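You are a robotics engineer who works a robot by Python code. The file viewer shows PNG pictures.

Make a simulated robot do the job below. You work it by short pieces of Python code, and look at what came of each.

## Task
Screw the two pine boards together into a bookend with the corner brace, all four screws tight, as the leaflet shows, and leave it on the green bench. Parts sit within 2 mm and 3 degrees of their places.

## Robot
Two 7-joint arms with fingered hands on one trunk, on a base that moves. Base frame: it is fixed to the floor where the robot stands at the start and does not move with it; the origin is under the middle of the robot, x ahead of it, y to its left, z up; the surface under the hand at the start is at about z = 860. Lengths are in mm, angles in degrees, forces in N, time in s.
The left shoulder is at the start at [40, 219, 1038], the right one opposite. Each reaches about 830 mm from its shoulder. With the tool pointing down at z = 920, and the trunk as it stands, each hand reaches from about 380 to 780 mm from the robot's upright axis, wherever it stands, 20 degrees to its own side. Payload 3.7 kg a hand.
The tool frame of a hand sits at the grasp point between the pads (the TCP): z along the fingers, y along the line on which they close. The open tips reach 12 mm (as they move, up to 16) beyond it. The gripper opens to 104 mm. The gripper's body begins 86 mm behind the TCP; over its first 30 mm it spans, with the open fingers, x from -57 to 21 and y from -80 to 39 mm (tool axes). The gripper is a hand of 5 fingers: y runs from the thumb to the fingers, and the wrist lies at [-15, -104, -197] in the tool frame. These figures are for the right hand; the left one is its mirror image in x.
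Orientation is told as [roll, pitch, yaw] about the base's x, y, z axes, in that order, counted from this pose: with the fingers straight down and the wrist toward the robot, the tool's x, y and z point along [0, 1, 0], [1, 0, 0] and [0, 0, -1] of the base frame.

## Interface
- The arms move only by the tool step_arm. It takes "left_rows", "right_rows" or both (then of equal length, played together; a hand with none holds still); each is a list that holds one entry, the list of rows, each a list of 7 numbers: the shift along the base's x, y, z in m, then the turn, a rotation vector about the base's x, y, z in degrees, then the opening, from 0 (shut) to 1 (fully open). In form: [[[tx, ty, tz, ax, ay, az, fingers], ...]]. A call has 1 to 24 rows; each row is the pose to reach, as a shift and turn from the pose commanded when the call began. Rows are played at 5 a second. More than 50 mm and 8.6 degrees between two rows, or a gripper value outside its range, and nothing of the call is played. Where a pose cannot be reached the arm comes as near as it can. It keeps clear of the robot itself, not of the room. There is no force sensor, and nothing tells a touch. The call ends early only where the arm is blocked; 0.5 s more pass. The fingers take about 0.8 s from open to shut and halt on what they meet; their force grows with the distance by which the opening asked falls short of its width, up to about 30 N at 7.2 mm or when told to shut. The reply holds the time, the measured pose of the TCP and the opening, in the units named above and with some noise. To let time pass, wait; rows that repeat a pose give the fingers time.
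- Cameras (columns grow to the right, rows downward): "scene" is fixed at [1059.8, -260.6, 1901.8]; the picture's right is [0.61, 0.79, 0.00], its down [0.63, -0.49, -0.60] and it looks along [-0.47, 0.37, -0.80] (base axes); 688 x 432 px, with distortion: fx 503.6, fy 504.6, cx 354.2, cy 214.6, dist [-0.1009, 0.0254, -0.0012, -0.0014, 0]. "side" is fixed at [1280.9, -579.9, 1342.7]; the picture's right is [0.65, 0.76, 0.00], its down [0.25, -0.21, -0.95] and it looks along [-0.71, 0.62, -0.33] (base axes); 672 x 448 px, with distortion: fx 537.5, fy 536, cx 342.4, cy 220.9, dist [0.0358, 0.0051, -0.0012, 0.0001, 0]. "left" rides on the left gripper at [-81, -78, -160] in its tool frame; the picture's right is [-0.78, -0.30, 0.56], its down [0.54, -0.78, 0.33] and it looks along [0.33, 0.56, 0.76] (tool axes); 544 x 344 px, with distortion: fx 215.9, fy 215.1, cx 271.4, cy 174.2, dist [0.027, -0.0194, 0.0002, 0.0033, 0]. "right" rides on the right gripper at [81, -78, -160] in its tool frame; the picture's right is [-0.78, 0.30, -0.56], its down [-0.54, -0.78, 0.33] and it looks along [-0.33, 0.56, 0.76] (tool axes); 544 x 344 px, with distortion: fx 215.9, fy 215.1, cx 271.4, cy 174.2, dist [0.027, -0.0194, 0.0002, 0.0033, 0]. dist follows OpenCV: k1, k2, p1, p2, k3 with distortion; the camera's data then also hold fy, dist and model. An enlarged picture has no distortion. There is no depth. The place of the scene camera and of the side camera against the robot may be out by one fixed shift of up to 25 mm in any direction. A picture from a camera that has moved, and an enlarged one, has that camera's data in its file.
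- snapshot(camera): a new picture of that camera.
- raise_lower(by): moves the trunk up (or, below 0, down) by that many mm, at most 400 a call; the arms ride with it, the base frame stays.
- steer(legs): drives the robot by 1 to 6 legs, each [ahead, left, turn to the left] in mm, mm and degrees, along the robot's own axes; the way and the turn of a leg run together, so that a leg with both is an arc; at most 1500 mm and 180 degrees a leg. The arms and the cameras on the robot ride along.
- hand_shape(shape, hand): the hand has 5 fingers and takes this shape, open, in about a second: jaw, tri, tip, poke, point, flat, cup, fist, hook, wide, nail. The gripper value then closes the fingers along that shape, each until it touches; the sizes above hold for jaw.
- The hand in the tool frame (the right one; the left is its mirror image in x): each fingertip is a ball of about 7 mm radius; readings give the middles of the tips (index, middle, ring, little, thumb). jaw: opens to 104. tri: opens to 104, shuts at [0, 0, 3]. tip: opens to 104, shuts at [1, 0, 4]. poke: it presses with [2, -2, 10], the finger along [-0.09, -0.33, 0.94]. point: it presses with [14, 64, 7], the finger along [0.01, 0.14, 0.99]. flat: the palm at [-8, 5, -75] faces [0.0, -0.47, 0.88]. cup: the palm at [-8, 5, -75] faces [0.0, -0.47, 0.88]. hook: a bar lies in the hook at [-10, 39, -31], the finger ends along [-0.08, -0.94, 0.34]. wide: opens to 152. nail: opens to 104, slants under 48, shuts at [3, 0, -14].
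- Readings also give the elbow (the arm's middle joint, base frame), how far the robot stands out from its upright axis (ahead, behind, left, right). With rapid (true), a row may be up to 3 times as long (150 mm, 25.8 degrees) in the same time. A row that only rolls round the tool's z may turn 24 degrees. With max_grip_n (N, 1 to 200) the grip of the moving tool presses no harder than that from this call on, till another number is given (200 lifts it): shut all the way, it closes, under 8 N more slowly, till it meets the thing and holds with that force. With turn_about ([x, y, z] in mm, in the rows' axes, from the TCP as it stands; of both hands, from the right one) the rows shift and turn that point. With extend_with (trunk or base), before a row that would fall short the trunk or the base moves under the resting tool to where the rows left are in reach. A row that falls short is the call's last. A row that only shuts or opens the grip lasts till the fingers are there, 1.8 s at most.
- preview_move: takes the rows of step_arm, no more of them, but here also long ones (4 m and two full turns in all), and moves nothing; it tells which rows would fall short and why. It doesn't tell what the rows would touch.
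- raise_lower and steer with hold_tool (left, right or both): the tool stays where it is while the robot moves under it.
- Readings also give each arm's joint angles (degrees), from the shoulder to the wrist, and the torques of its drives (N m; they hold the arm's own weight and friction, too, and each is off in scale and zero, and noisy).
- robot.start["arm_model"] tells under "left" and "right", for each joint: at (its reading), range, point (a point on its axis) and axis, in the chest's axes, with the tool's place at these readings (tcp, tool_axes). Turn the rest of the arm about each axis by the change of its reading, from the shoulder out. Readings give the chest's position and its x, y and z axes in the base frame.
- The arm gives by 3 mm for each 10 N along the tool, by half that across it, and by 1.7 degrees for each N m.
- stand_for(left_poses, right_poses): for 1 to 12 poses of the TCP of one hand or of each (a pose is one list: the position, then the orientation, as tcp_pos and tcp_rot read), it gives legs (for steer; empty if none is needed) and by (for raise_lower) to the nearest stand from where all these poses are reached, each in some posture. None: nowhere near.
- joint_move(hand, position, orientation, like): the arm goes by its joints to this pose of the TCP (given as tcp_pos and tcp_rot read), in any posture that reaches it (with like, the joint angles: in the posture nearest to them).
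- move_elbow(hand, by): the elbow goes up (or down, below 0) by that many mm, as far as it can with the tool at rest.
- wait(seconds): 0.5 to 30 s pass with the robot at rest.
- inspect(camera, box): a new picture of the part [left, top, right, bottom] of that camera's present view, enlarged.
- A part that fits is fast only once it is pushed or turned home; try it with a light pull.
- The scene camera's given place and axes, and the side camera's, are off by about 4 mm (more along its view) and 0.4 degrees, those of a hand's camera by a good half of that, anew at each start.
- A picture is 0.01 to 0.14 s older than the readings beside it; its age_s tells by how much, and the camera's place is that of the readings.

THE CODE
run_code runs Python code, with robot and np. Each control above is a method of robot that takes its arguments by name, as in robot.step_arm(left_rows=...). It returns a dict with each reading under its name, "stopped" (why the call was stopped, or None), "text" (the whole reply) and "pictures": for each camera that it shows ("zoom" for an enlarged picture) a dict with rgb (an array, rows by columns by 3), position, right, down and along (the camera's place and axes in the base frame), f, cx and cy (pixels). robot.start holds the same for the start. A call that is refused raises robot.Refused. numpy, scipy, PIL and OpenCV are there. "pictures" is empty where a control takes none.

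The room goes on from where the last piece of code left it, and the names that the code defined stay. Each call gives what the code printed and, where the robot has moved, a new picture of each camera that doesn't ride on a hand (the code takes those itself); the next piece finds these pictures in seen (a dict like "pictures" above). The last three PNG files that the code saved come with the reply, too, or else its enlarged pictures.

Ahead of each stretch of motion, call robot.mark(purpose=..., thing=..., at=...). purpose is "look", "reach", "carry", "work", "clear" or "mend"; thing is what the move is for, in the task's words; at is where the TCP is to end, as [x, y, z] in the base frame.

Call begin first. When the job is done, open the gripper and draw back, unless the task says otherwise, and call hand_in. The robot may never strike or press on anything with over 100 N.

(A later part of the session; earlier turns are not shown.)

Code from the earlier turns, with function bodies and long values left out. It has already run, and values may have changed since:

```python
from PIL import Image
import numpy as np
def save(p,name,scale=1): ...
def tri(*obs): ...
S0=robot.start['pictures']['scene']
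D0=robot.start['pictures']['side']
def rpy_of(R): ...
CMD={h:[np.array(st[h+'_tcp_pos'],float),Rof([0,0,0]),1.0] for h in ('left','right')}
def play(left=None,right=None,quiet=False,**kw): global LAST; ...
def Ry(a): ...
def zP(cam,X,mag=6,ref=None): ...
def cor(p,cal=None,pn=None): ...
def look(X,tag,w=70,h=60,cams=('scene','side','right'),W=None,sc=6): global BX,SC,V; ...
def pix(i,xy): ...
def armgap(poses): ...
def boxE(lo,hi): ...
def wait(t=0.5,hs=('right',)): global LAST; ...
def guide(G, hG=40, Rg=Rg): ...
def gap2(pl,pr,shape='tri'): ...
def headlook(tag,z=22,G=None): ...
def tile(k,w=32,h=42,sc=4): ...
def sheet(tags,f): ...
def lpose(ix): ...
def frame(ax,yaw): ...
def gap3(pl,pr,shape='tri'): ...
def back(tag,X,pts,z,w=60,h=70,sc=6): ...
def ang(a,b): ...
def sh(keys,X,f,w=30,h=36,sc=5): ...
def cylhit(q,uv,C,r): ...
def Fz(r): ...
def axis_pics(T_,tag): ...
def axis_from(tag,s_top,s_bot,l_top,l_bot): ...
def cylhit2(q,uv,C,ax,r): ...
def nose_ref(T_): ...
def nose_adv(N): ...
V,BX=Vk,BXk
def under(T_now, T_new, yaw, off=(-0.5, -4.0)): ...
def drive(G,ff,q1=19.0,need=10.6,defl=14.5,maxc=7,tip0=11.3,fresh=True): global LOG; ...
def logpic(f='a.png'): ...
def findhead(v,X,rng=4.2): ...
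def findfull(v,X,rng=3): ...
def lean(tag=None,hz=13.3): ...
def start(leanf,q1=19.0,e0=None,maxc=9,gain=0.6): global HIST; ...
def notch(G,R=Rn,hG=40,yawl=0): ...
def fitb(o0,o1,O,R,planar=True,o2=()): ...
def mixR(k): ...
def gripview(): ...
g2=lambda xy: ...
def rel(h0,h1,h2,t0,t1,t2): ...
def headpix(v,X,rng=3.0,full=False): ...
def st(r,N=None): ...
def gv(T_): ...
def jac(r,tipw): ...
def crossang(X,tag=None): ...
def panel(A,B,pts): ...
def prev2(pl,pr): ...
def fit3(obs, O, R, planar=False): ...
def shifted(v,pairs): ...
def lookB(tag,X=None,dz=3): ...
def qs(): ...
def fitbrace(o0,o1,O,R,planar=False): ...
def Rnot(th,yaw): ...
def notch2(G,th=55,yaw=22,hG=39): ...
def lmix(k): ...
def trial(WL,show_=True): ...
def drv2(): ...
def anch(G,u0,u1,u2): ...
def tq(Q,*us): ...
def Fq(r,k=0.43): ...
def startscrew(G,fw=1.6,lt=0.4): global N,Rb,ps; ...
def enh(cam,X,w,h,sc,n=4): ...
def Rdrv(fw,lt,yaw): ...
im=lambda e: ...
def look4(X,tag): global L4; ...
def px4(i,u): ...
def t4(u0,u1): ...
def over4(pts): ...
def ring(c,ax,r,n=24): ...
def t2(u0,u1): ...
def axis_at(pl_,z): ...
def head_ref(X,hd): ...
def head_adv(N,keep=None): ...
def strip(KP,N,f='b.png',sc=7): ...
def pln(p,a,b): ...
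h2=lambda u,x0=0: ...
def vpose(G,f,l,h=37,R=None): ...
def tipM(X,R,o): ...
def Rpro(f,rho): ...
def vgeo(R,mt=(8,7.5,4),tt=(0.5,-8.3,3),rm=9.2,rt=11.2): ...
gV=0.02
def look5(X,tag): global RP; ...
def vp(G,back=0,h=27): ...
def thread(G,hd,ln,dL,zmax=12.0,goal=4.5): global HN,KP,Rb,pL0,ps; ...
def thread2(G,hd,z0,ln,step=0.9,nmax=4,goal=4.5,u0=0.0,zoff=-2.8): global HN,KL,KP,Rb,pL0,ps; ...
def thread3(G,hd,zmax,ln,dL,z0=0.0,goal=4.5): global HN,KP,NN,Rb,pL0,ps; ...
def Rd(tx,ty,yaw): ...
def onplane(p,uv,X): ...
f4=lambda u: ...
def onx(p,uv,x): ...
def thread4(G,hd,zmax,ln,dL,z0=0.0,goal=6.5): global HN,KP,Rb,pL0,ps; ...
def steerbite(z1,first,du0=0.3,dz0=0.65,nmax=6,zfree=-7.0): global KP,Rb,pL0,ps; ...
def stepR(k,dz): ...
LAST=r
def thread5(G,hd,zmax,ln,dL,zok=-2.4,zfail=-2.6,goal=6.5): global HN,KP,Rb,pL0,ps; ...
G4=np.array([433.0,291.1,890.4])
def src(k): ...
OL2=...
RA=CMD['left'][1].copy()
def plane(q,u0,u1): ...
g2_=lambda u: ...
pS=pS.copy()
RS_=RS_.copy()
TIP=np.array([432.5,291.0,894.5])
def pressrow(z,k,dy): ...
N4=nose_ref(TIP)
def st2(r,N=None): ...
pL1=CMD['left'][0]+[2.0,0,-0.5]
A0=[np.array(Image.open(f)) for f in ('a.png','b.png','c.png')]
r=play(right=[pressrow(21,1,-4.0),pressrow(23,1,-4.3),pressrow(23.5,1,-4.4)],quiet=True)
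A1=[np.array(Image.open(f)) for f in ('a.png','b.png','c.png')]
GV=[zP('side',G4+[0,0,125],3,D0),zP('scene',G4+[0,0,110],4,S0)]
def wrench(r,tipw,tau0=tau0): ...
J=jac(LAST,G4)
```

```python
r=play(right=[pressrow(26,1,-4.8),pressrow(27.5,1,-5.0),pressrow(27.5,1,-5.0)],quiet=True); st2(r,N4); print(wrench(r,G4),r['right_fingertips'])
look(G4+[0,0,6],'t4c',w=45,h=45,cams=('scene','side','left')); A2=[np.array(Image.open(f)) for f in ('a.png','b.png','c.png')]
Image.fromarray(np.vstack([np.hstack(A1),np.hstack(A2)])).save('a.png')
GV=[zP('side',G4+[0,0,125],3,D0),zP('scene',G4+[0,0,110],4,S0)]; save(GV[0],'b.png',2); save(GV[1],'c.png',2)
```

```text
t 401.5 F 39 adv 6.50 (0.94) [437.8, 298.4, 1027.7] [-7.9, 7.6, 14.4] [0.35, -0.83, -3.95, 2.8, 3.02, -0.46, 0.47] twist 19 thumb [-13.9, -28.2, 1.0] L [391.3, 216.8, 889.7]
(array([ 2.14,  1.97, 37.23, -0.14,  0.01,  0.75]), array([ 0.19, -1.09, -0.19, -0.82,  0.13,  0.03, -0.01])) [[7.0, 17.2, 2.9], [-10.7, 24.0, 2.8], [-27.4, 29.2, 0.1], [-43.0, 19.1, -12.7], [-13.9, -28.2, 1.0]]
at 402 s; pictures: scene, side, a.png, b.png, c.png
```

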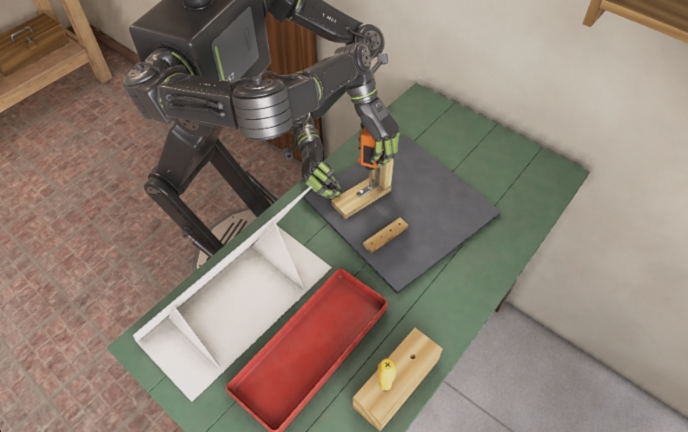

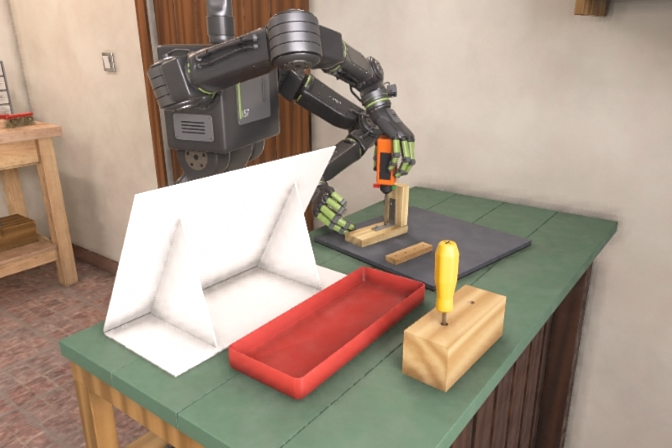

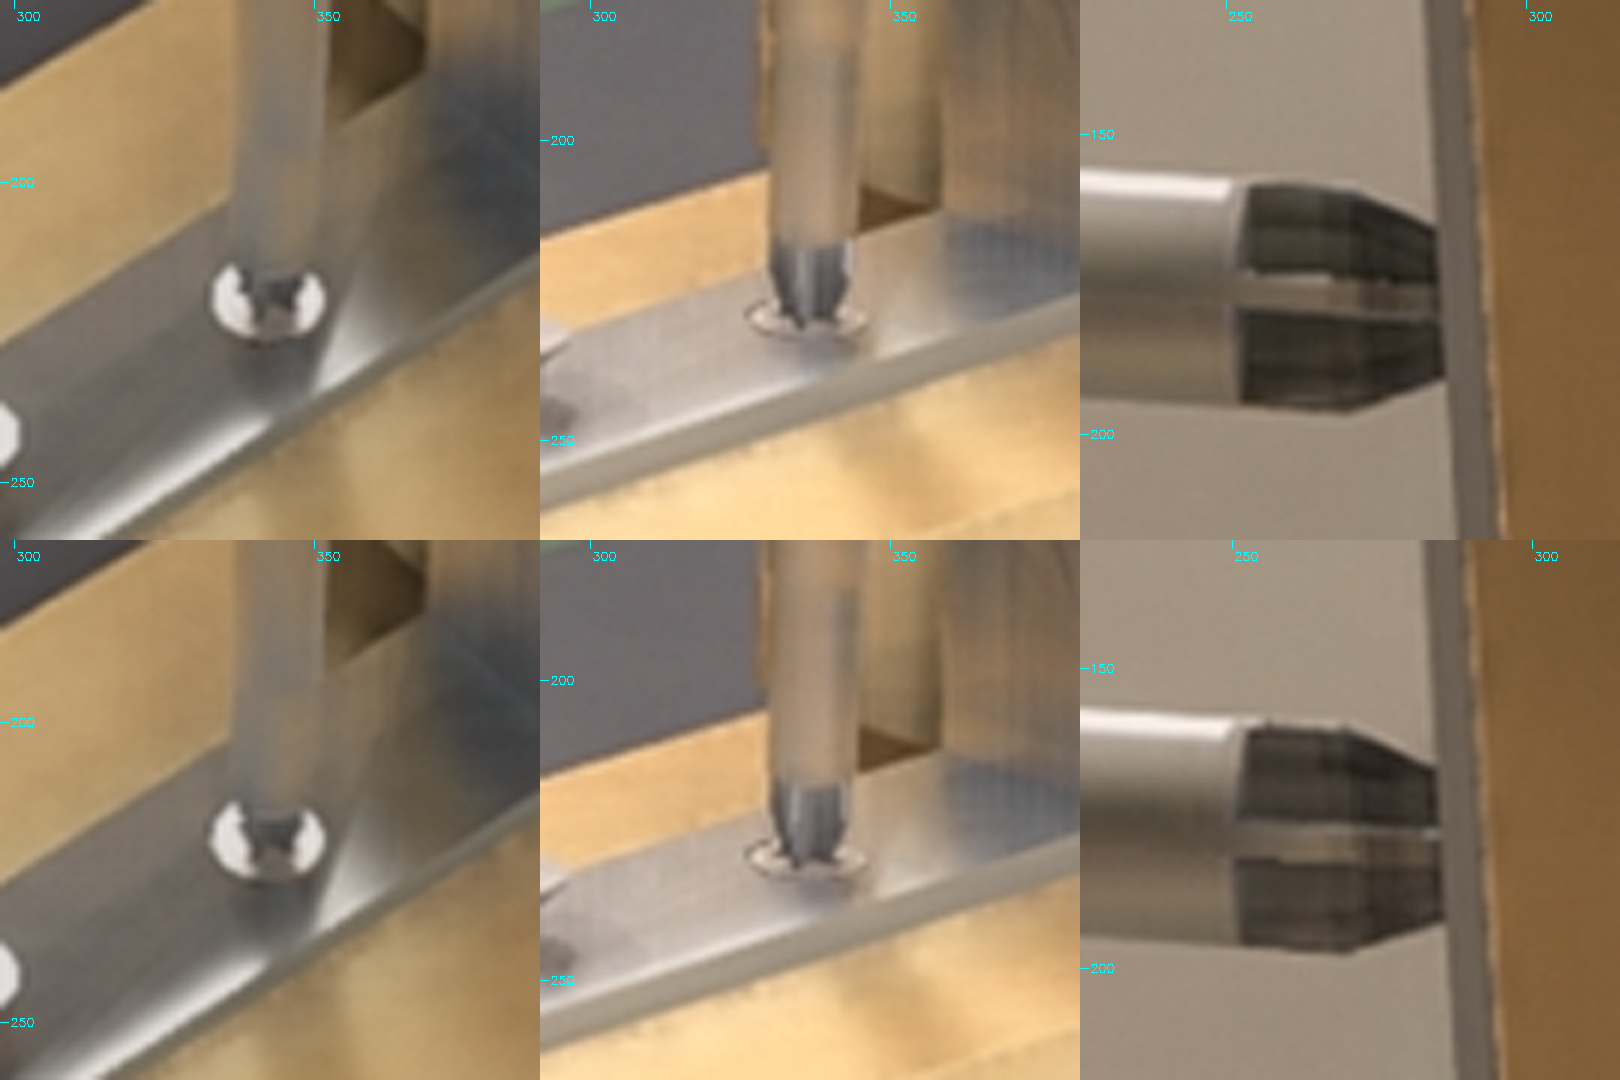

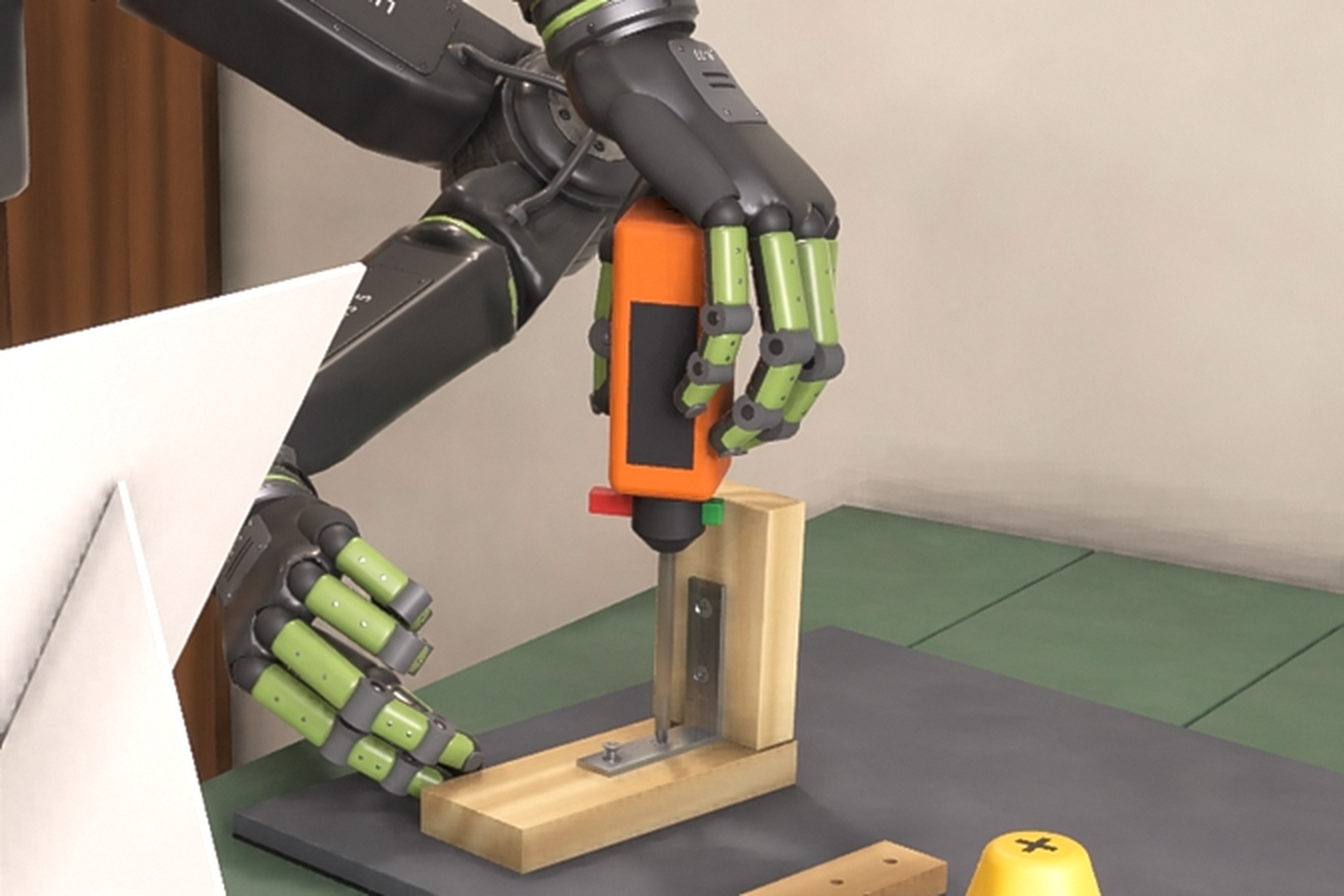

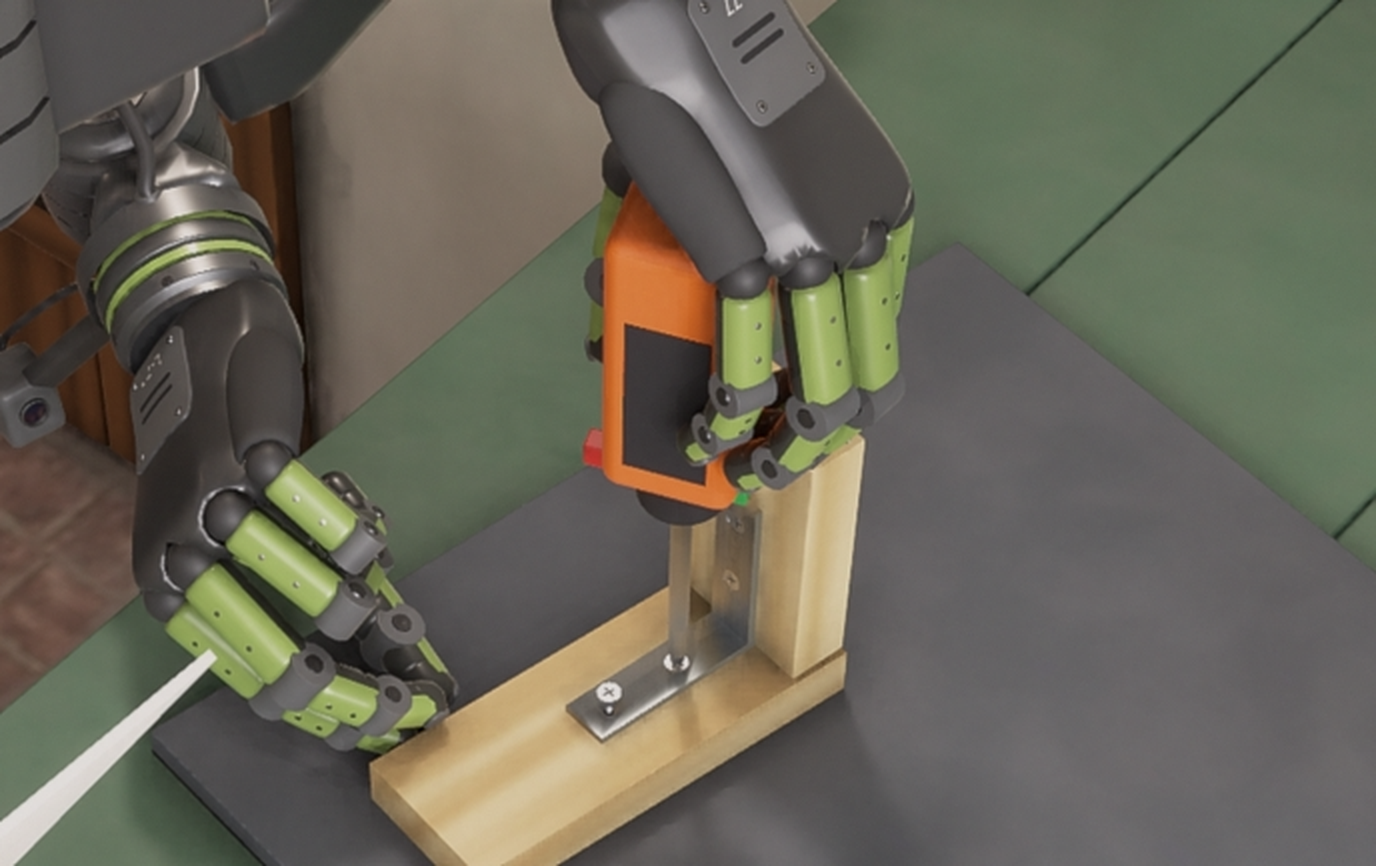

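```python
r=play(right=[pressrow(30,1,-5.2),pressrow(30,1,-5.2),pressrow(30,1,-5.2)],quiet=True); st2(r,N4); print(wrench(r,G4),r['right_fingertips'])
look(G4+[0,0,6],'t4d',w=45,h=45,cams=('scene','side','left')); A3=[np.array(Image.open(f)) for f in ('a.png','b.png','c.png')]
Image.fromarray(np.vstack([np.hstack(A2),np.hstack(A3)])).save('a.png')
import os; os.remove('b.png'); os.remove('c.png')
```

```text
t 402.5 F 44 adv 6.64 (0.95) [440.1, 298.1, 1028.0] [-8.0, 7.6, 14.3] [-1.76, -2.16, -5.11, 2.97, 3.35, -0.67, 0.47] twist 19 thumb [-14.0, -29.0, 1.7] L [390.6, 216.4, 889.5]
(array([ 2.5 ,  1.5 , 42.2 , -0.05,  0.07,  0.72]), array([ 0.24, -0.28, -0.19, -0.49,  0.12, -0.06, -0.01])) [[7.0, 17.2, 2.9], [-10.7, 24.0, 2.8], [-27.4, 29.2, 0.1], [-43.0, 19.1, -12.7], [-14.0, -29.0, 1.7]]
at 402 s; pictures: scene, side, a.png
```

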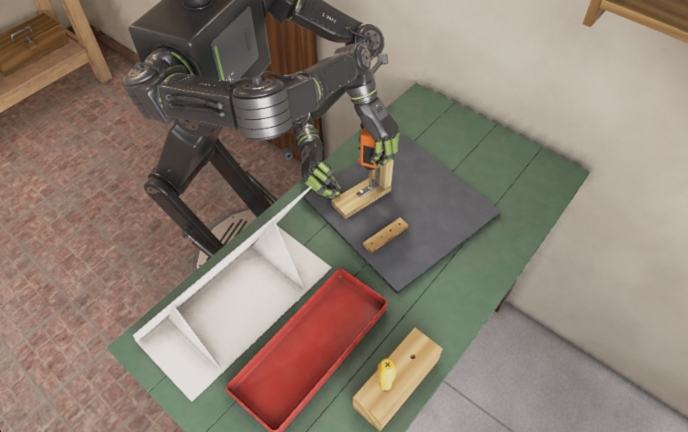

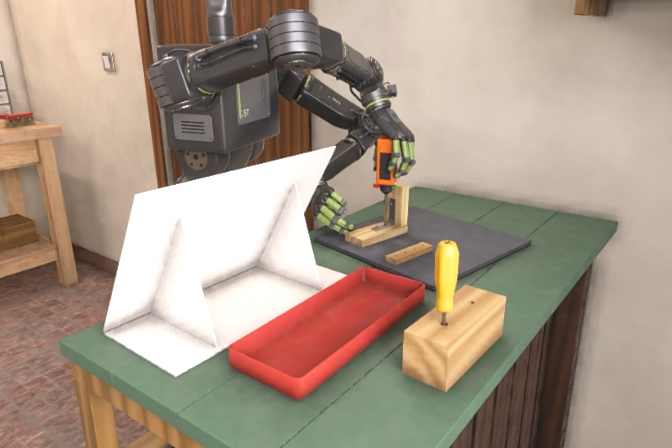

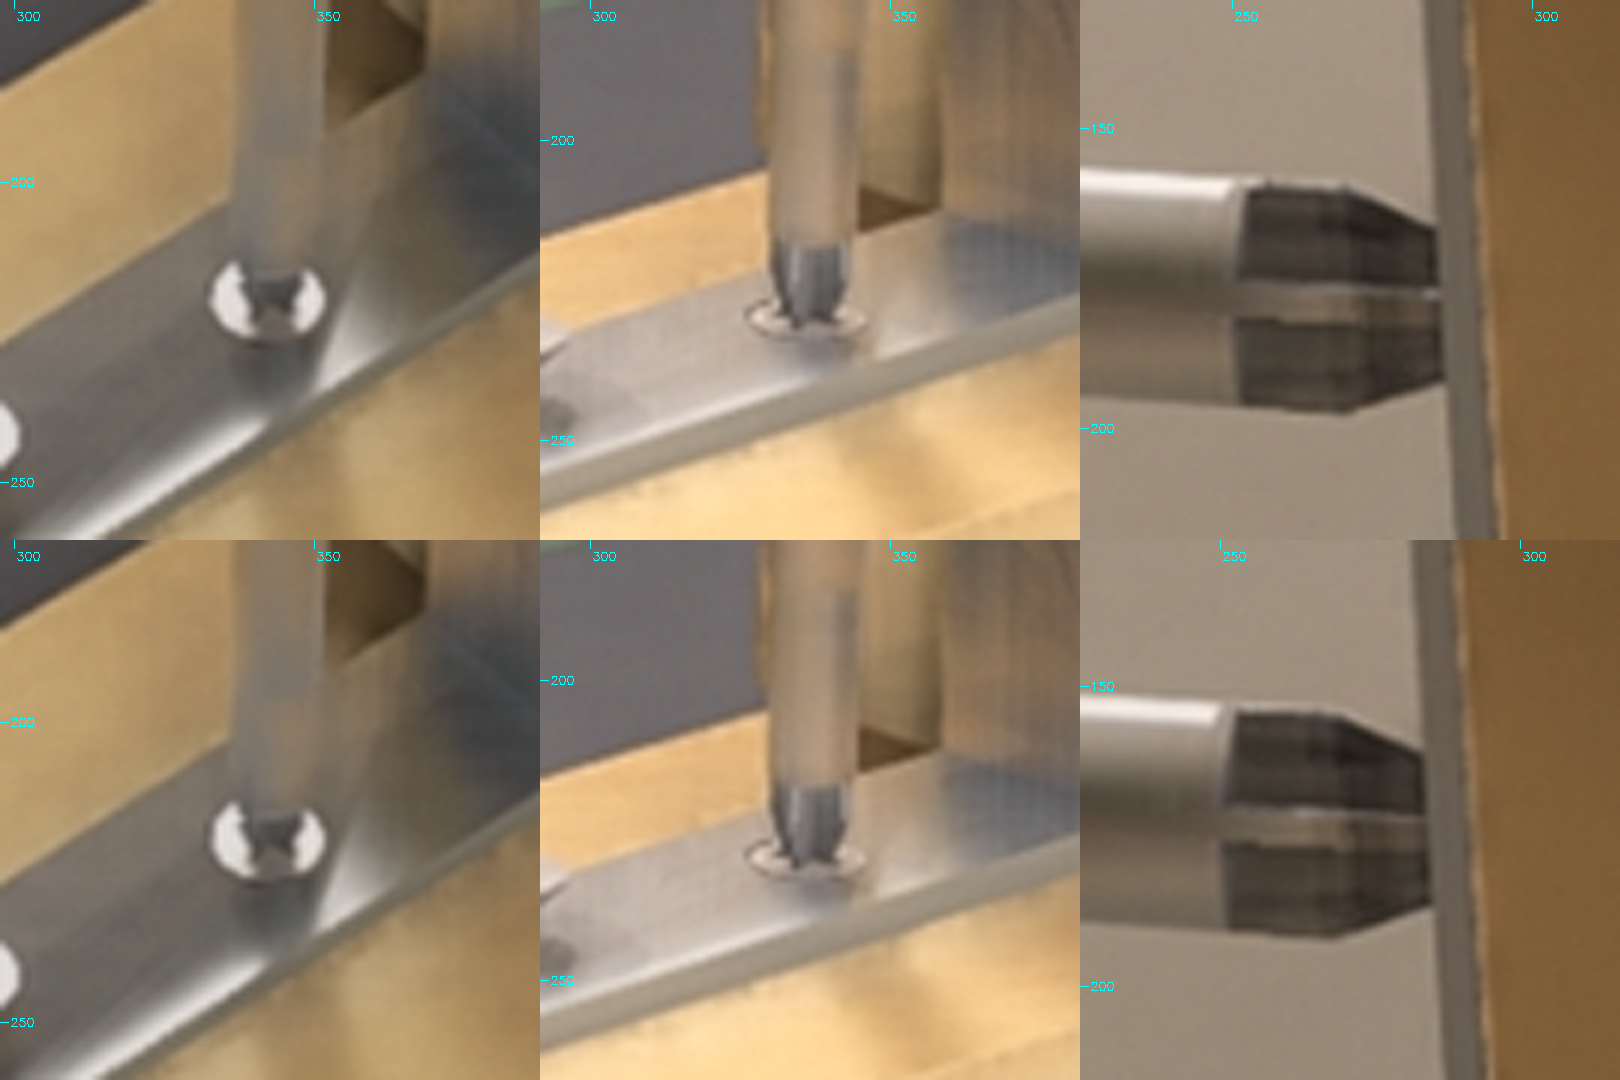

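```python
pz,Rz_,_=pressrow(0,1,-0.5)
D43=np.array([0.2,-28.0,0])
robot.mark(purpose='reach',thing='third screw, to tighten it',at=[float(v) for v in pz+D43+[0,0,7]])
rows_=[pressrow(20,1,-3.6),pressrow(8,1,-1.4),(pz+[0,0,2],Rz_,0),(pz+0.2*D43+[0,0,9],Rz_,0),(pz+0.8*D43+[0,0,10],Rz_,0),(pz+D43+[0,0,8.5],Rz_,0)]
gap2([CMD['left']],rows_)
r=play(right=rows_,quiet=True); st2(r); print(r['right_fingertips'],CMD['right'][0])
G3=np.array([433.0,262.8,890.4])
look(G3+[0,0,10],'t3a',w=45,h=45,cams=('scene','side','left'),sc=8)
```

```text
gap (np.float64(40.2), 5, (np.int64(13), np.int64(25)))
t 404.1 F 3 [437.7, 270.6, 1046.1] [-8.3, 9.2, 12.9] [15.72, 0.08, 6.29, -1.85, -0.68, 0.56, -0.09] twist 8 thumb [-10.8, -27.1, 2.1] L [393.6, 216.3, 890.7]
[[6.0, 22.7, 4.4], [-11.3, 25.1, 4.6], [-27.1, 27.3, 0.5], [-43.0, 19.1, -12.7], [-10.8, -27.1, 2.1]] [ 438.43  270.44 1044.23]
at 404 s; pictures: scene, side, a.png, b.png, c.png
```

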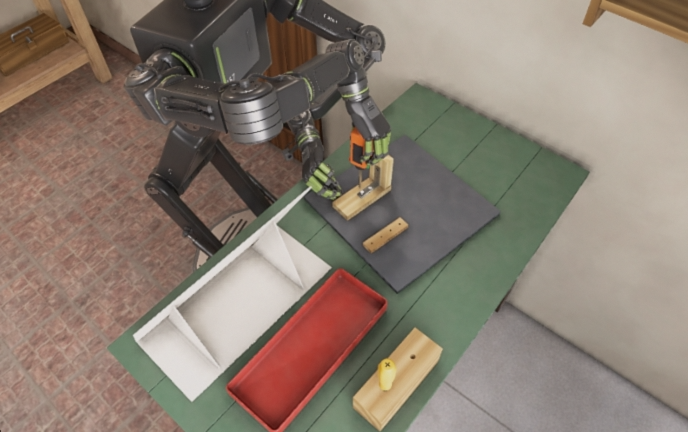

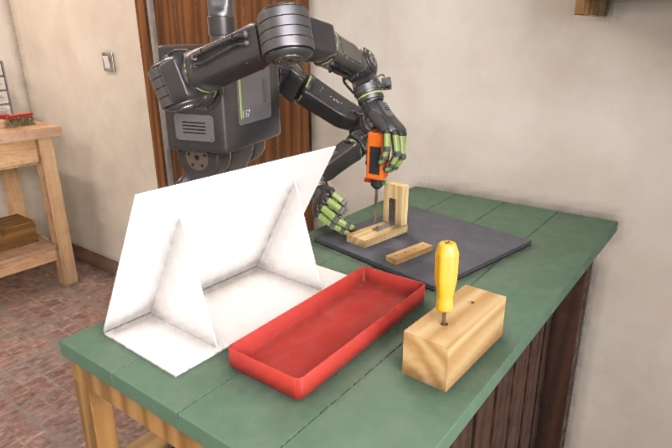

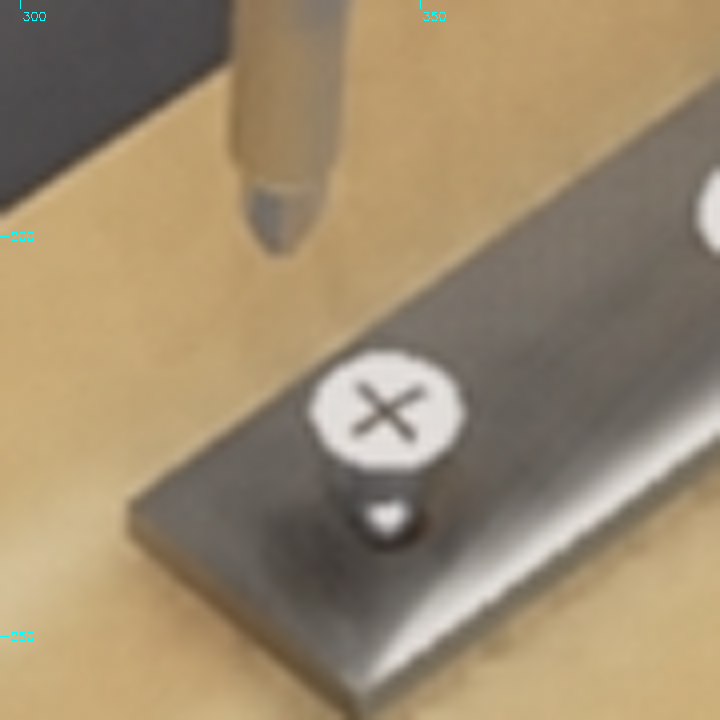

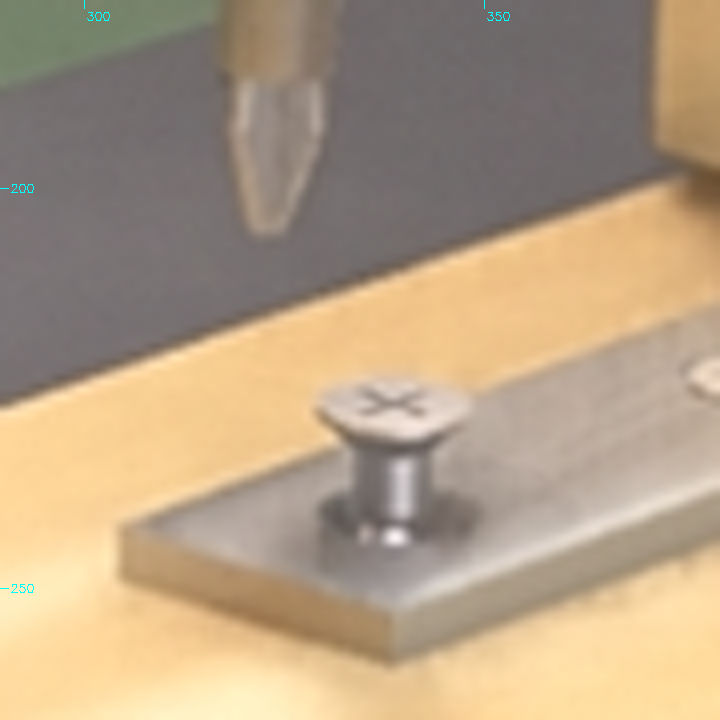

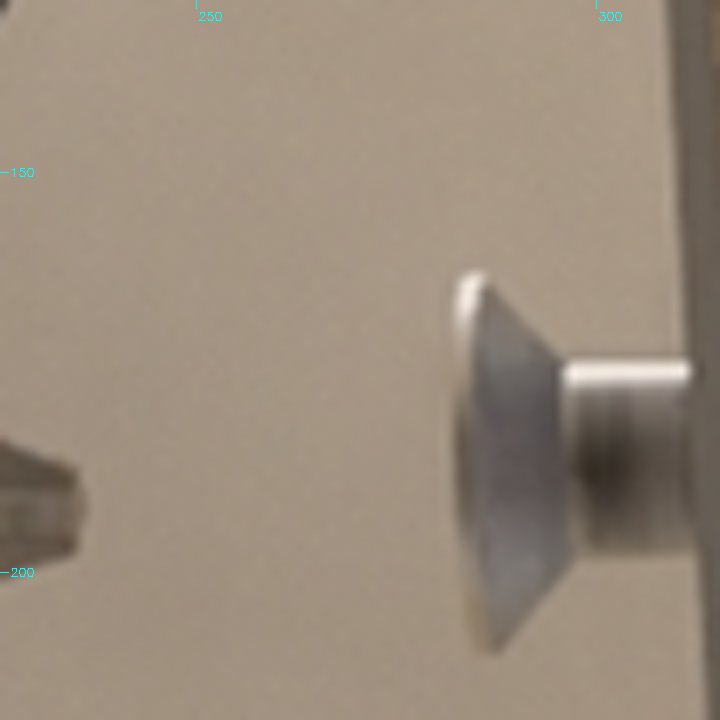

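```python
def t3(a,b,c): return tri((cor(V[0]),pix(0,a)),(cor(V[1]),pix(1,b)),(cor(V[2]),pix(2,c)))
Hh_,e1=t3((387,411),(393,404),(466,464)); Tt_,e2=t3((277,250),(268,233),(80,512)); print(Hh_,e1,Tt_,e2,Hh_-Tt_)
print(t2((387,411),(393,404)),t2((277,250),(268,233)))
pL_=zP('left',G3+[0,0,45],2.5); pS_=zP('side',G3+[0,0,50],4,D0); save(pL_,'a.png',2); save(pS_,'b.png',2)
look(OL2+[0,-55,10],'lb3',w=215,h=145,cams=('scene',),W=None,sc=3) if 0 else None
```

```text
[433.71 264.23 897.97] [1.1, 0.3, 0.9] [426.03 262.8  905.31] [1.2, 0.3, 1.1] [ 7.68  1.43 -7.34]
(array([435.23, 262.56, 899.05]), [0.0, 0.0]) (array([427.68, 261.  , 906.41]), [0.0, 0.0])
at 404 s; pictures: a.png, b.png
```

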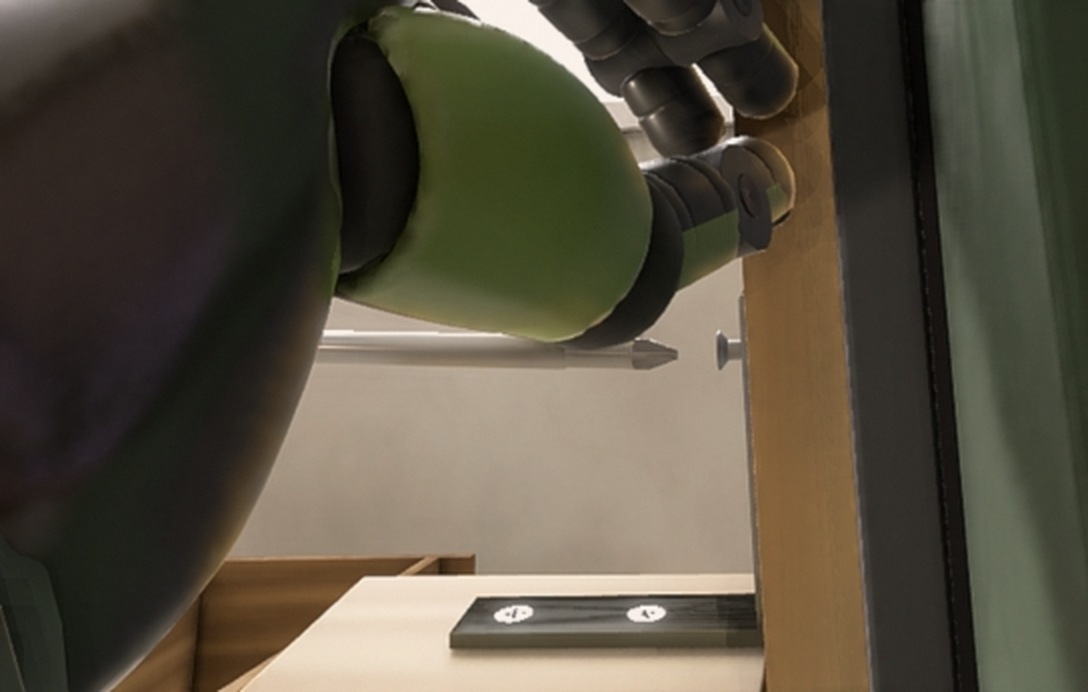

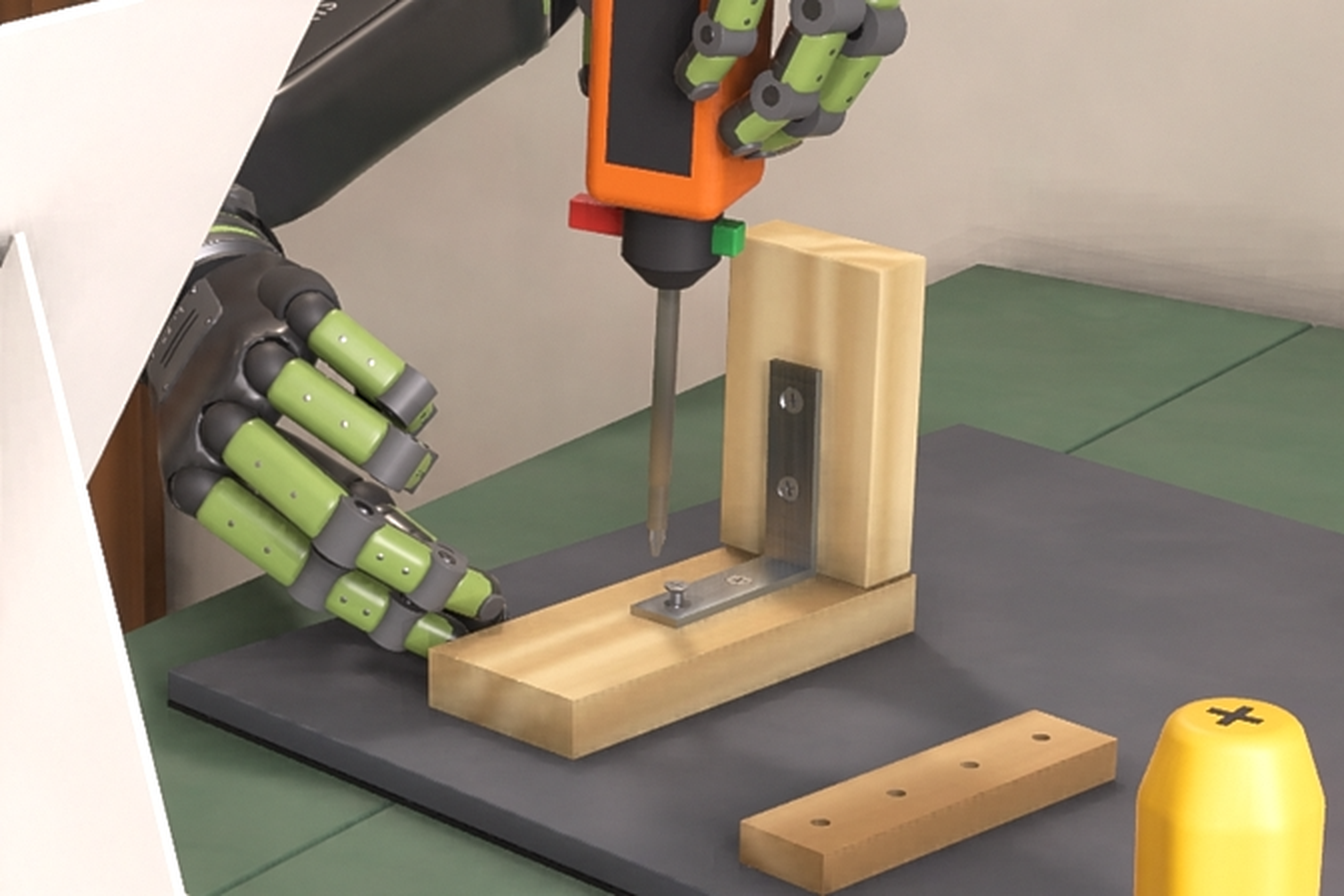

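```python
PL=[pln(pL_,g2_((335,346.5)),g2_((672,354.5))),pln(pS_,g2_((668,295)),g2_((656.5,550)))]
a,b=axis_at(PL,906),axis_at(PL,986); print(np.round(a,1),np.round(b,1),np.round(np.degrees((b-a)[:2]/80),1))
```

```text
[425.5 263.5 906. ] [431.  260.7 986. ] [ 4. -2.]
at 404 s; pictures: none, as the robot has not moved
```

```python
pq,Rq,_=CMD['right']; Tc=np.array([427.0,262.0,906.0])-(np.array(LAST['right_tcp_pos'])-pq)*[0,0,1]
def mv(k,dz): 
    Q=Ry(-2.5*k); return (Tc+Q@(pq-Tc)+k*np.array([7.9,1.7,0])+[0,0,dz],Q@Rq,0)
robot.mark(purpose='reach',thing='third screw, to tighten it',at=[float(v) for v in mv(1,-9)[0]])
r=play(right=[mv(0.6,-2),mv(1,-5),mv(1,-6.3)],quiet=True); st2(r); print(CMD['right'][0])
look(G3+[0,0,10],'t3b',w=45,h=45,cams=('scene','side','left'),sc=8)
```

```text
t 405.0 F 2 [439.2, 272.7, 1039.5] [-9.0, 6.5, 12.9] [15.98, 0.72, 5.96, -1.36, -0.88, 0.5, 0.0] twist 13 thumb [-12.3, -28.3, 1.8] L [393.5, 216.3, 890.6]
[ 440.21  272.14 1038.29]
at 405 s; pictures: scene, side, a.png, b.png, c.png
```

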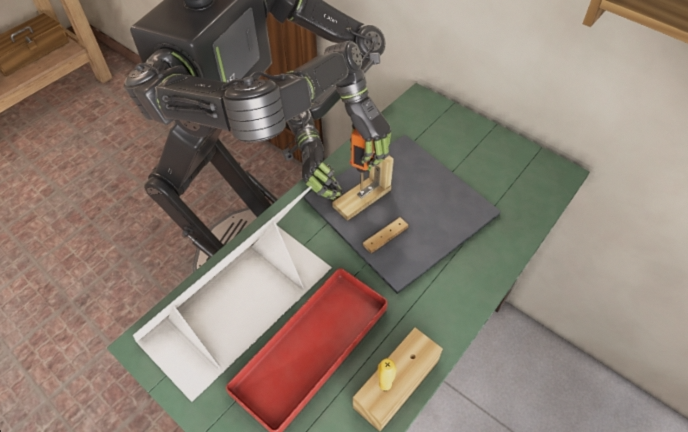

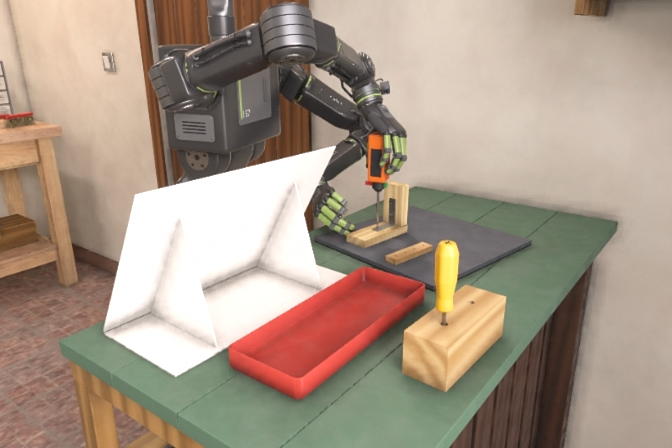

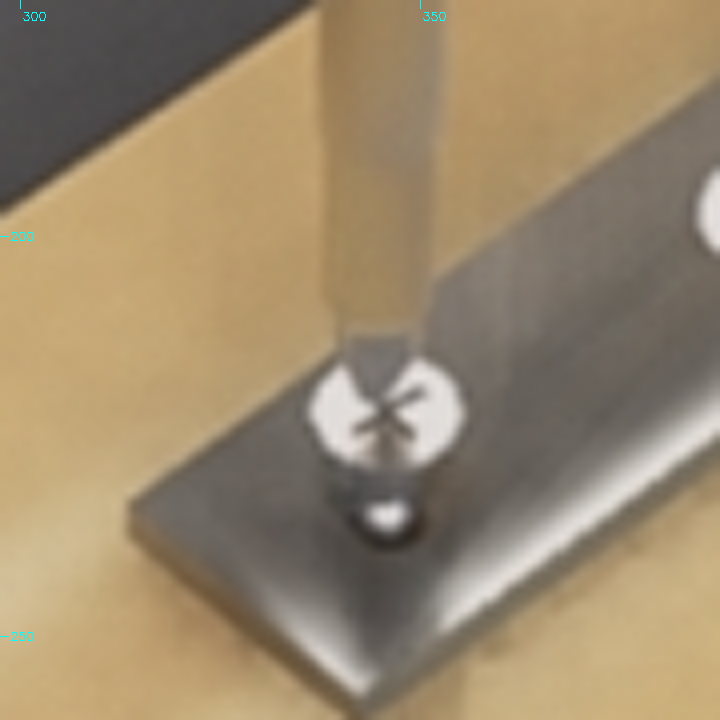

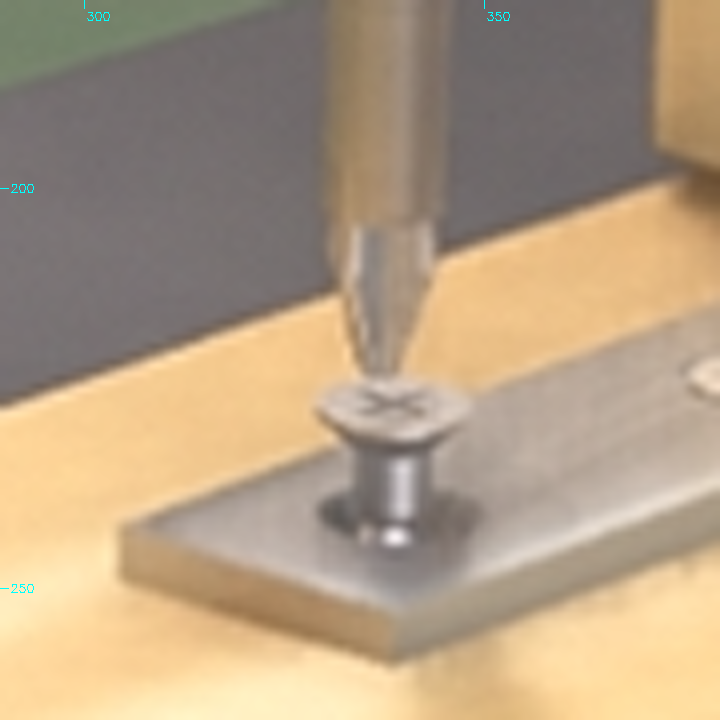

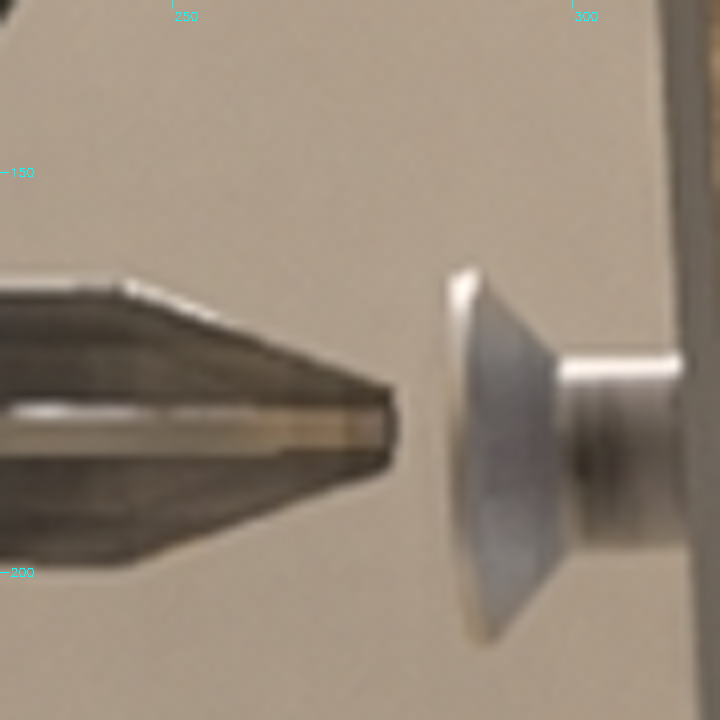

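```python
pS,RS_,_=CMD['right']; pS=pS+[0.15,0.5,-3.9]; RS_=RS_.copy()
def row3(z,dy): return (pS+[0,dy,-z],RS_,0)
tau3=np.array(LAST['right_joint torques'])+[0.6,0,0.3,0,0,0,0]
robot.mark(purpose='work',thing='drive the third screw tight',at=[float(v) for v in row3(29,-5)[0]])
HN=head_ref(G3+[0,0,10],np.array([435.23,262.56,899.05])); KP=[]
r=play(right=[row3(-1.5,0),row3(2.5,-0.5),row3(6,-1.3),row3(7,-1.5)],quiet=True); st2(r); print(head_adv(HN,KP),wrench(r,G3,tau3)[0])
look(G3+[0,0,10],'t3c',w=45,h=45,cams=('scene','side','left'),sc=8)
```

```text
t 406.3 F 14 [439.8, 273.7, 1034.5] [-8.6, 6.2, 13.1] [10.95, 0.88, 2.47, -0.19, 0.12, 0.41, -0.04] twist 16 thumb [-14.9, -27.8, 1.3] L [393.1, 216.5, 890.6]
(0.06, 0.16, 0.76) [-0.3   1.33 13.   -0.03 -0.05  0.1 ]
at 408 s; pictures: scene, side, a.png, b.png, c.png
```

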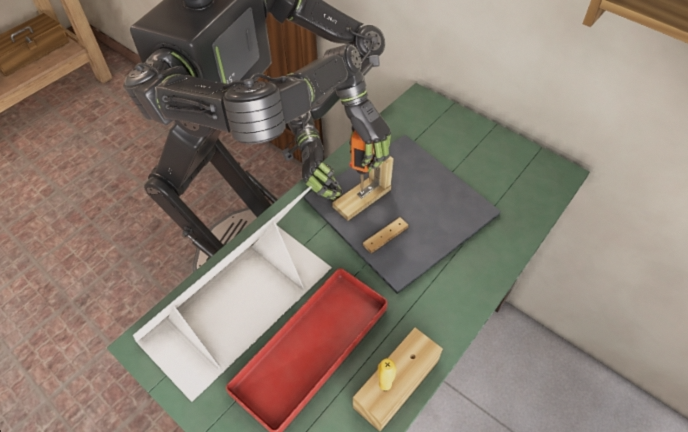

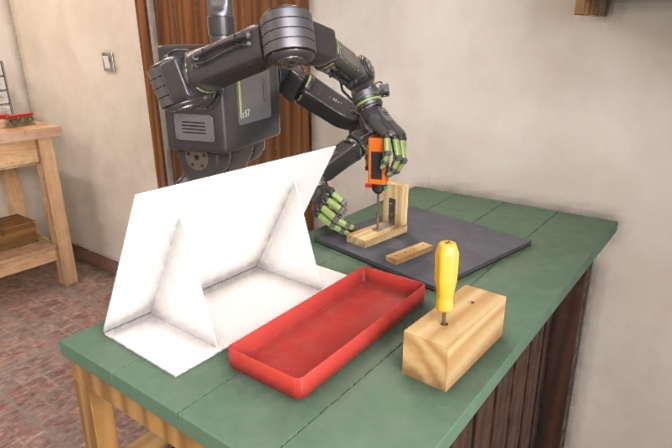

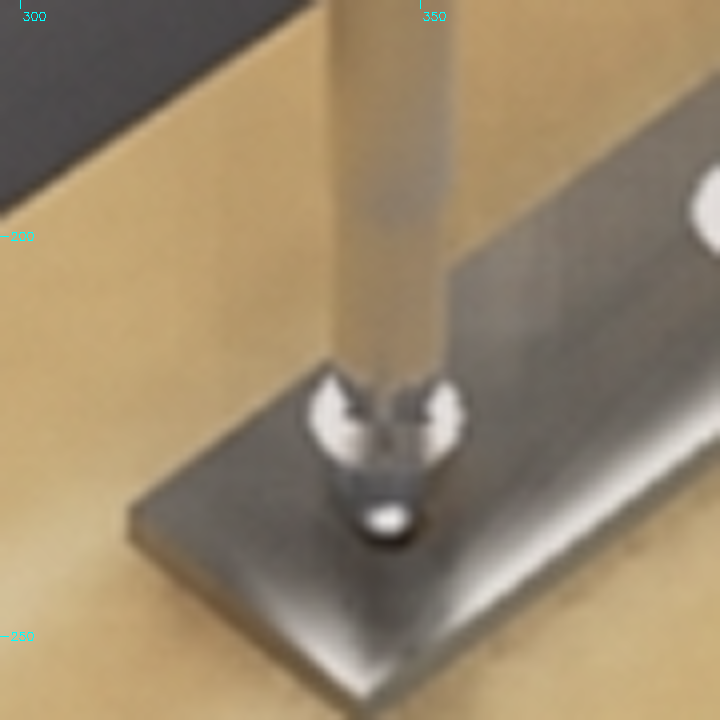

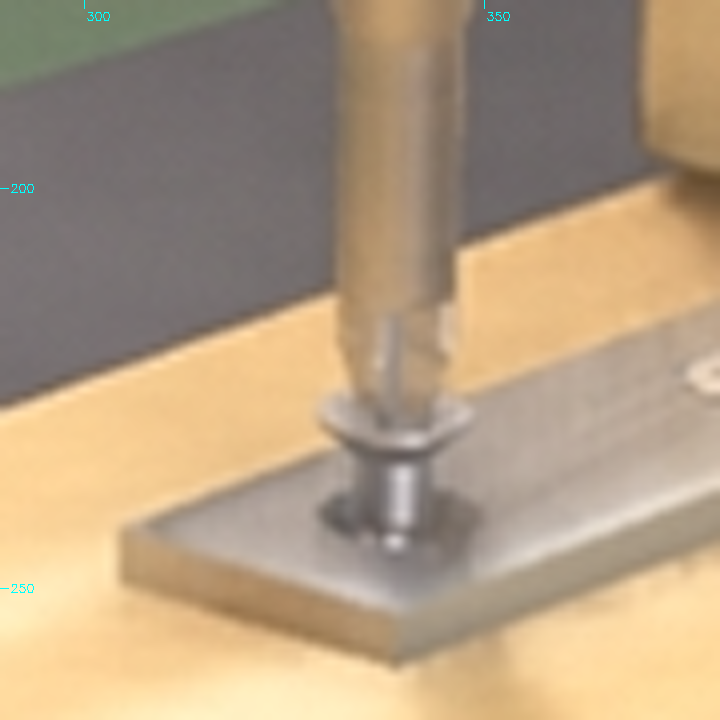

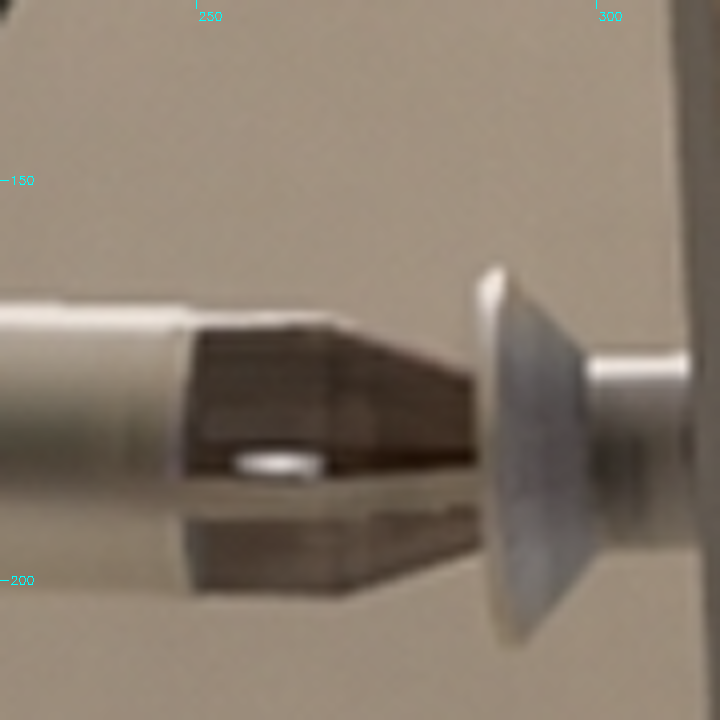

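```python
r=play(right=[row3(z,-0.19*z) for z in (12,15,16.5,18,19.5,21)],quiet=True); st2(r); print(wrench(r,G3,tau3)[0],r['right_fingertips'])
look(G3+[0,0,6],'t3d',w=45,h=45,cams=('scene','side','left')); A1=[np.array(Image.open(f)) for f in ('a.png','b.png','c.png')]
Image.fromarray(np.hstack(A1)).save('a.png')
GV=[zP('side',G3+[0,0,125],3,D0),zP('scene',G3+[0,0,110],4,S0)]; save(GV[0],'b.png',2); save(GV[1],'c.png',2)
```

```text
t 410.7 F 31 [440.6, 271.9, 1029.3] [-8.7, 5.9, 13.5] [3.77, -0.26, -2.27, 1.09, 1.17, -0.5, 0.23] twist 15 thumb [-11.7, -28.7, 2.0] L [391.3, 215.0, 890.8]
[-0.39  0.34 31.74 -0.03 -0.01  0.25] [[5.8, 18.6, 2.5], [-10.0, 23.8, 3.2], [-28.5, 27.8, 0.8], [-42.8, 18.6, -13.1], [-11.7, -28.7, 2.0]]
at 411 s; pictures: scene, side, a.png, b.png, c.png
```

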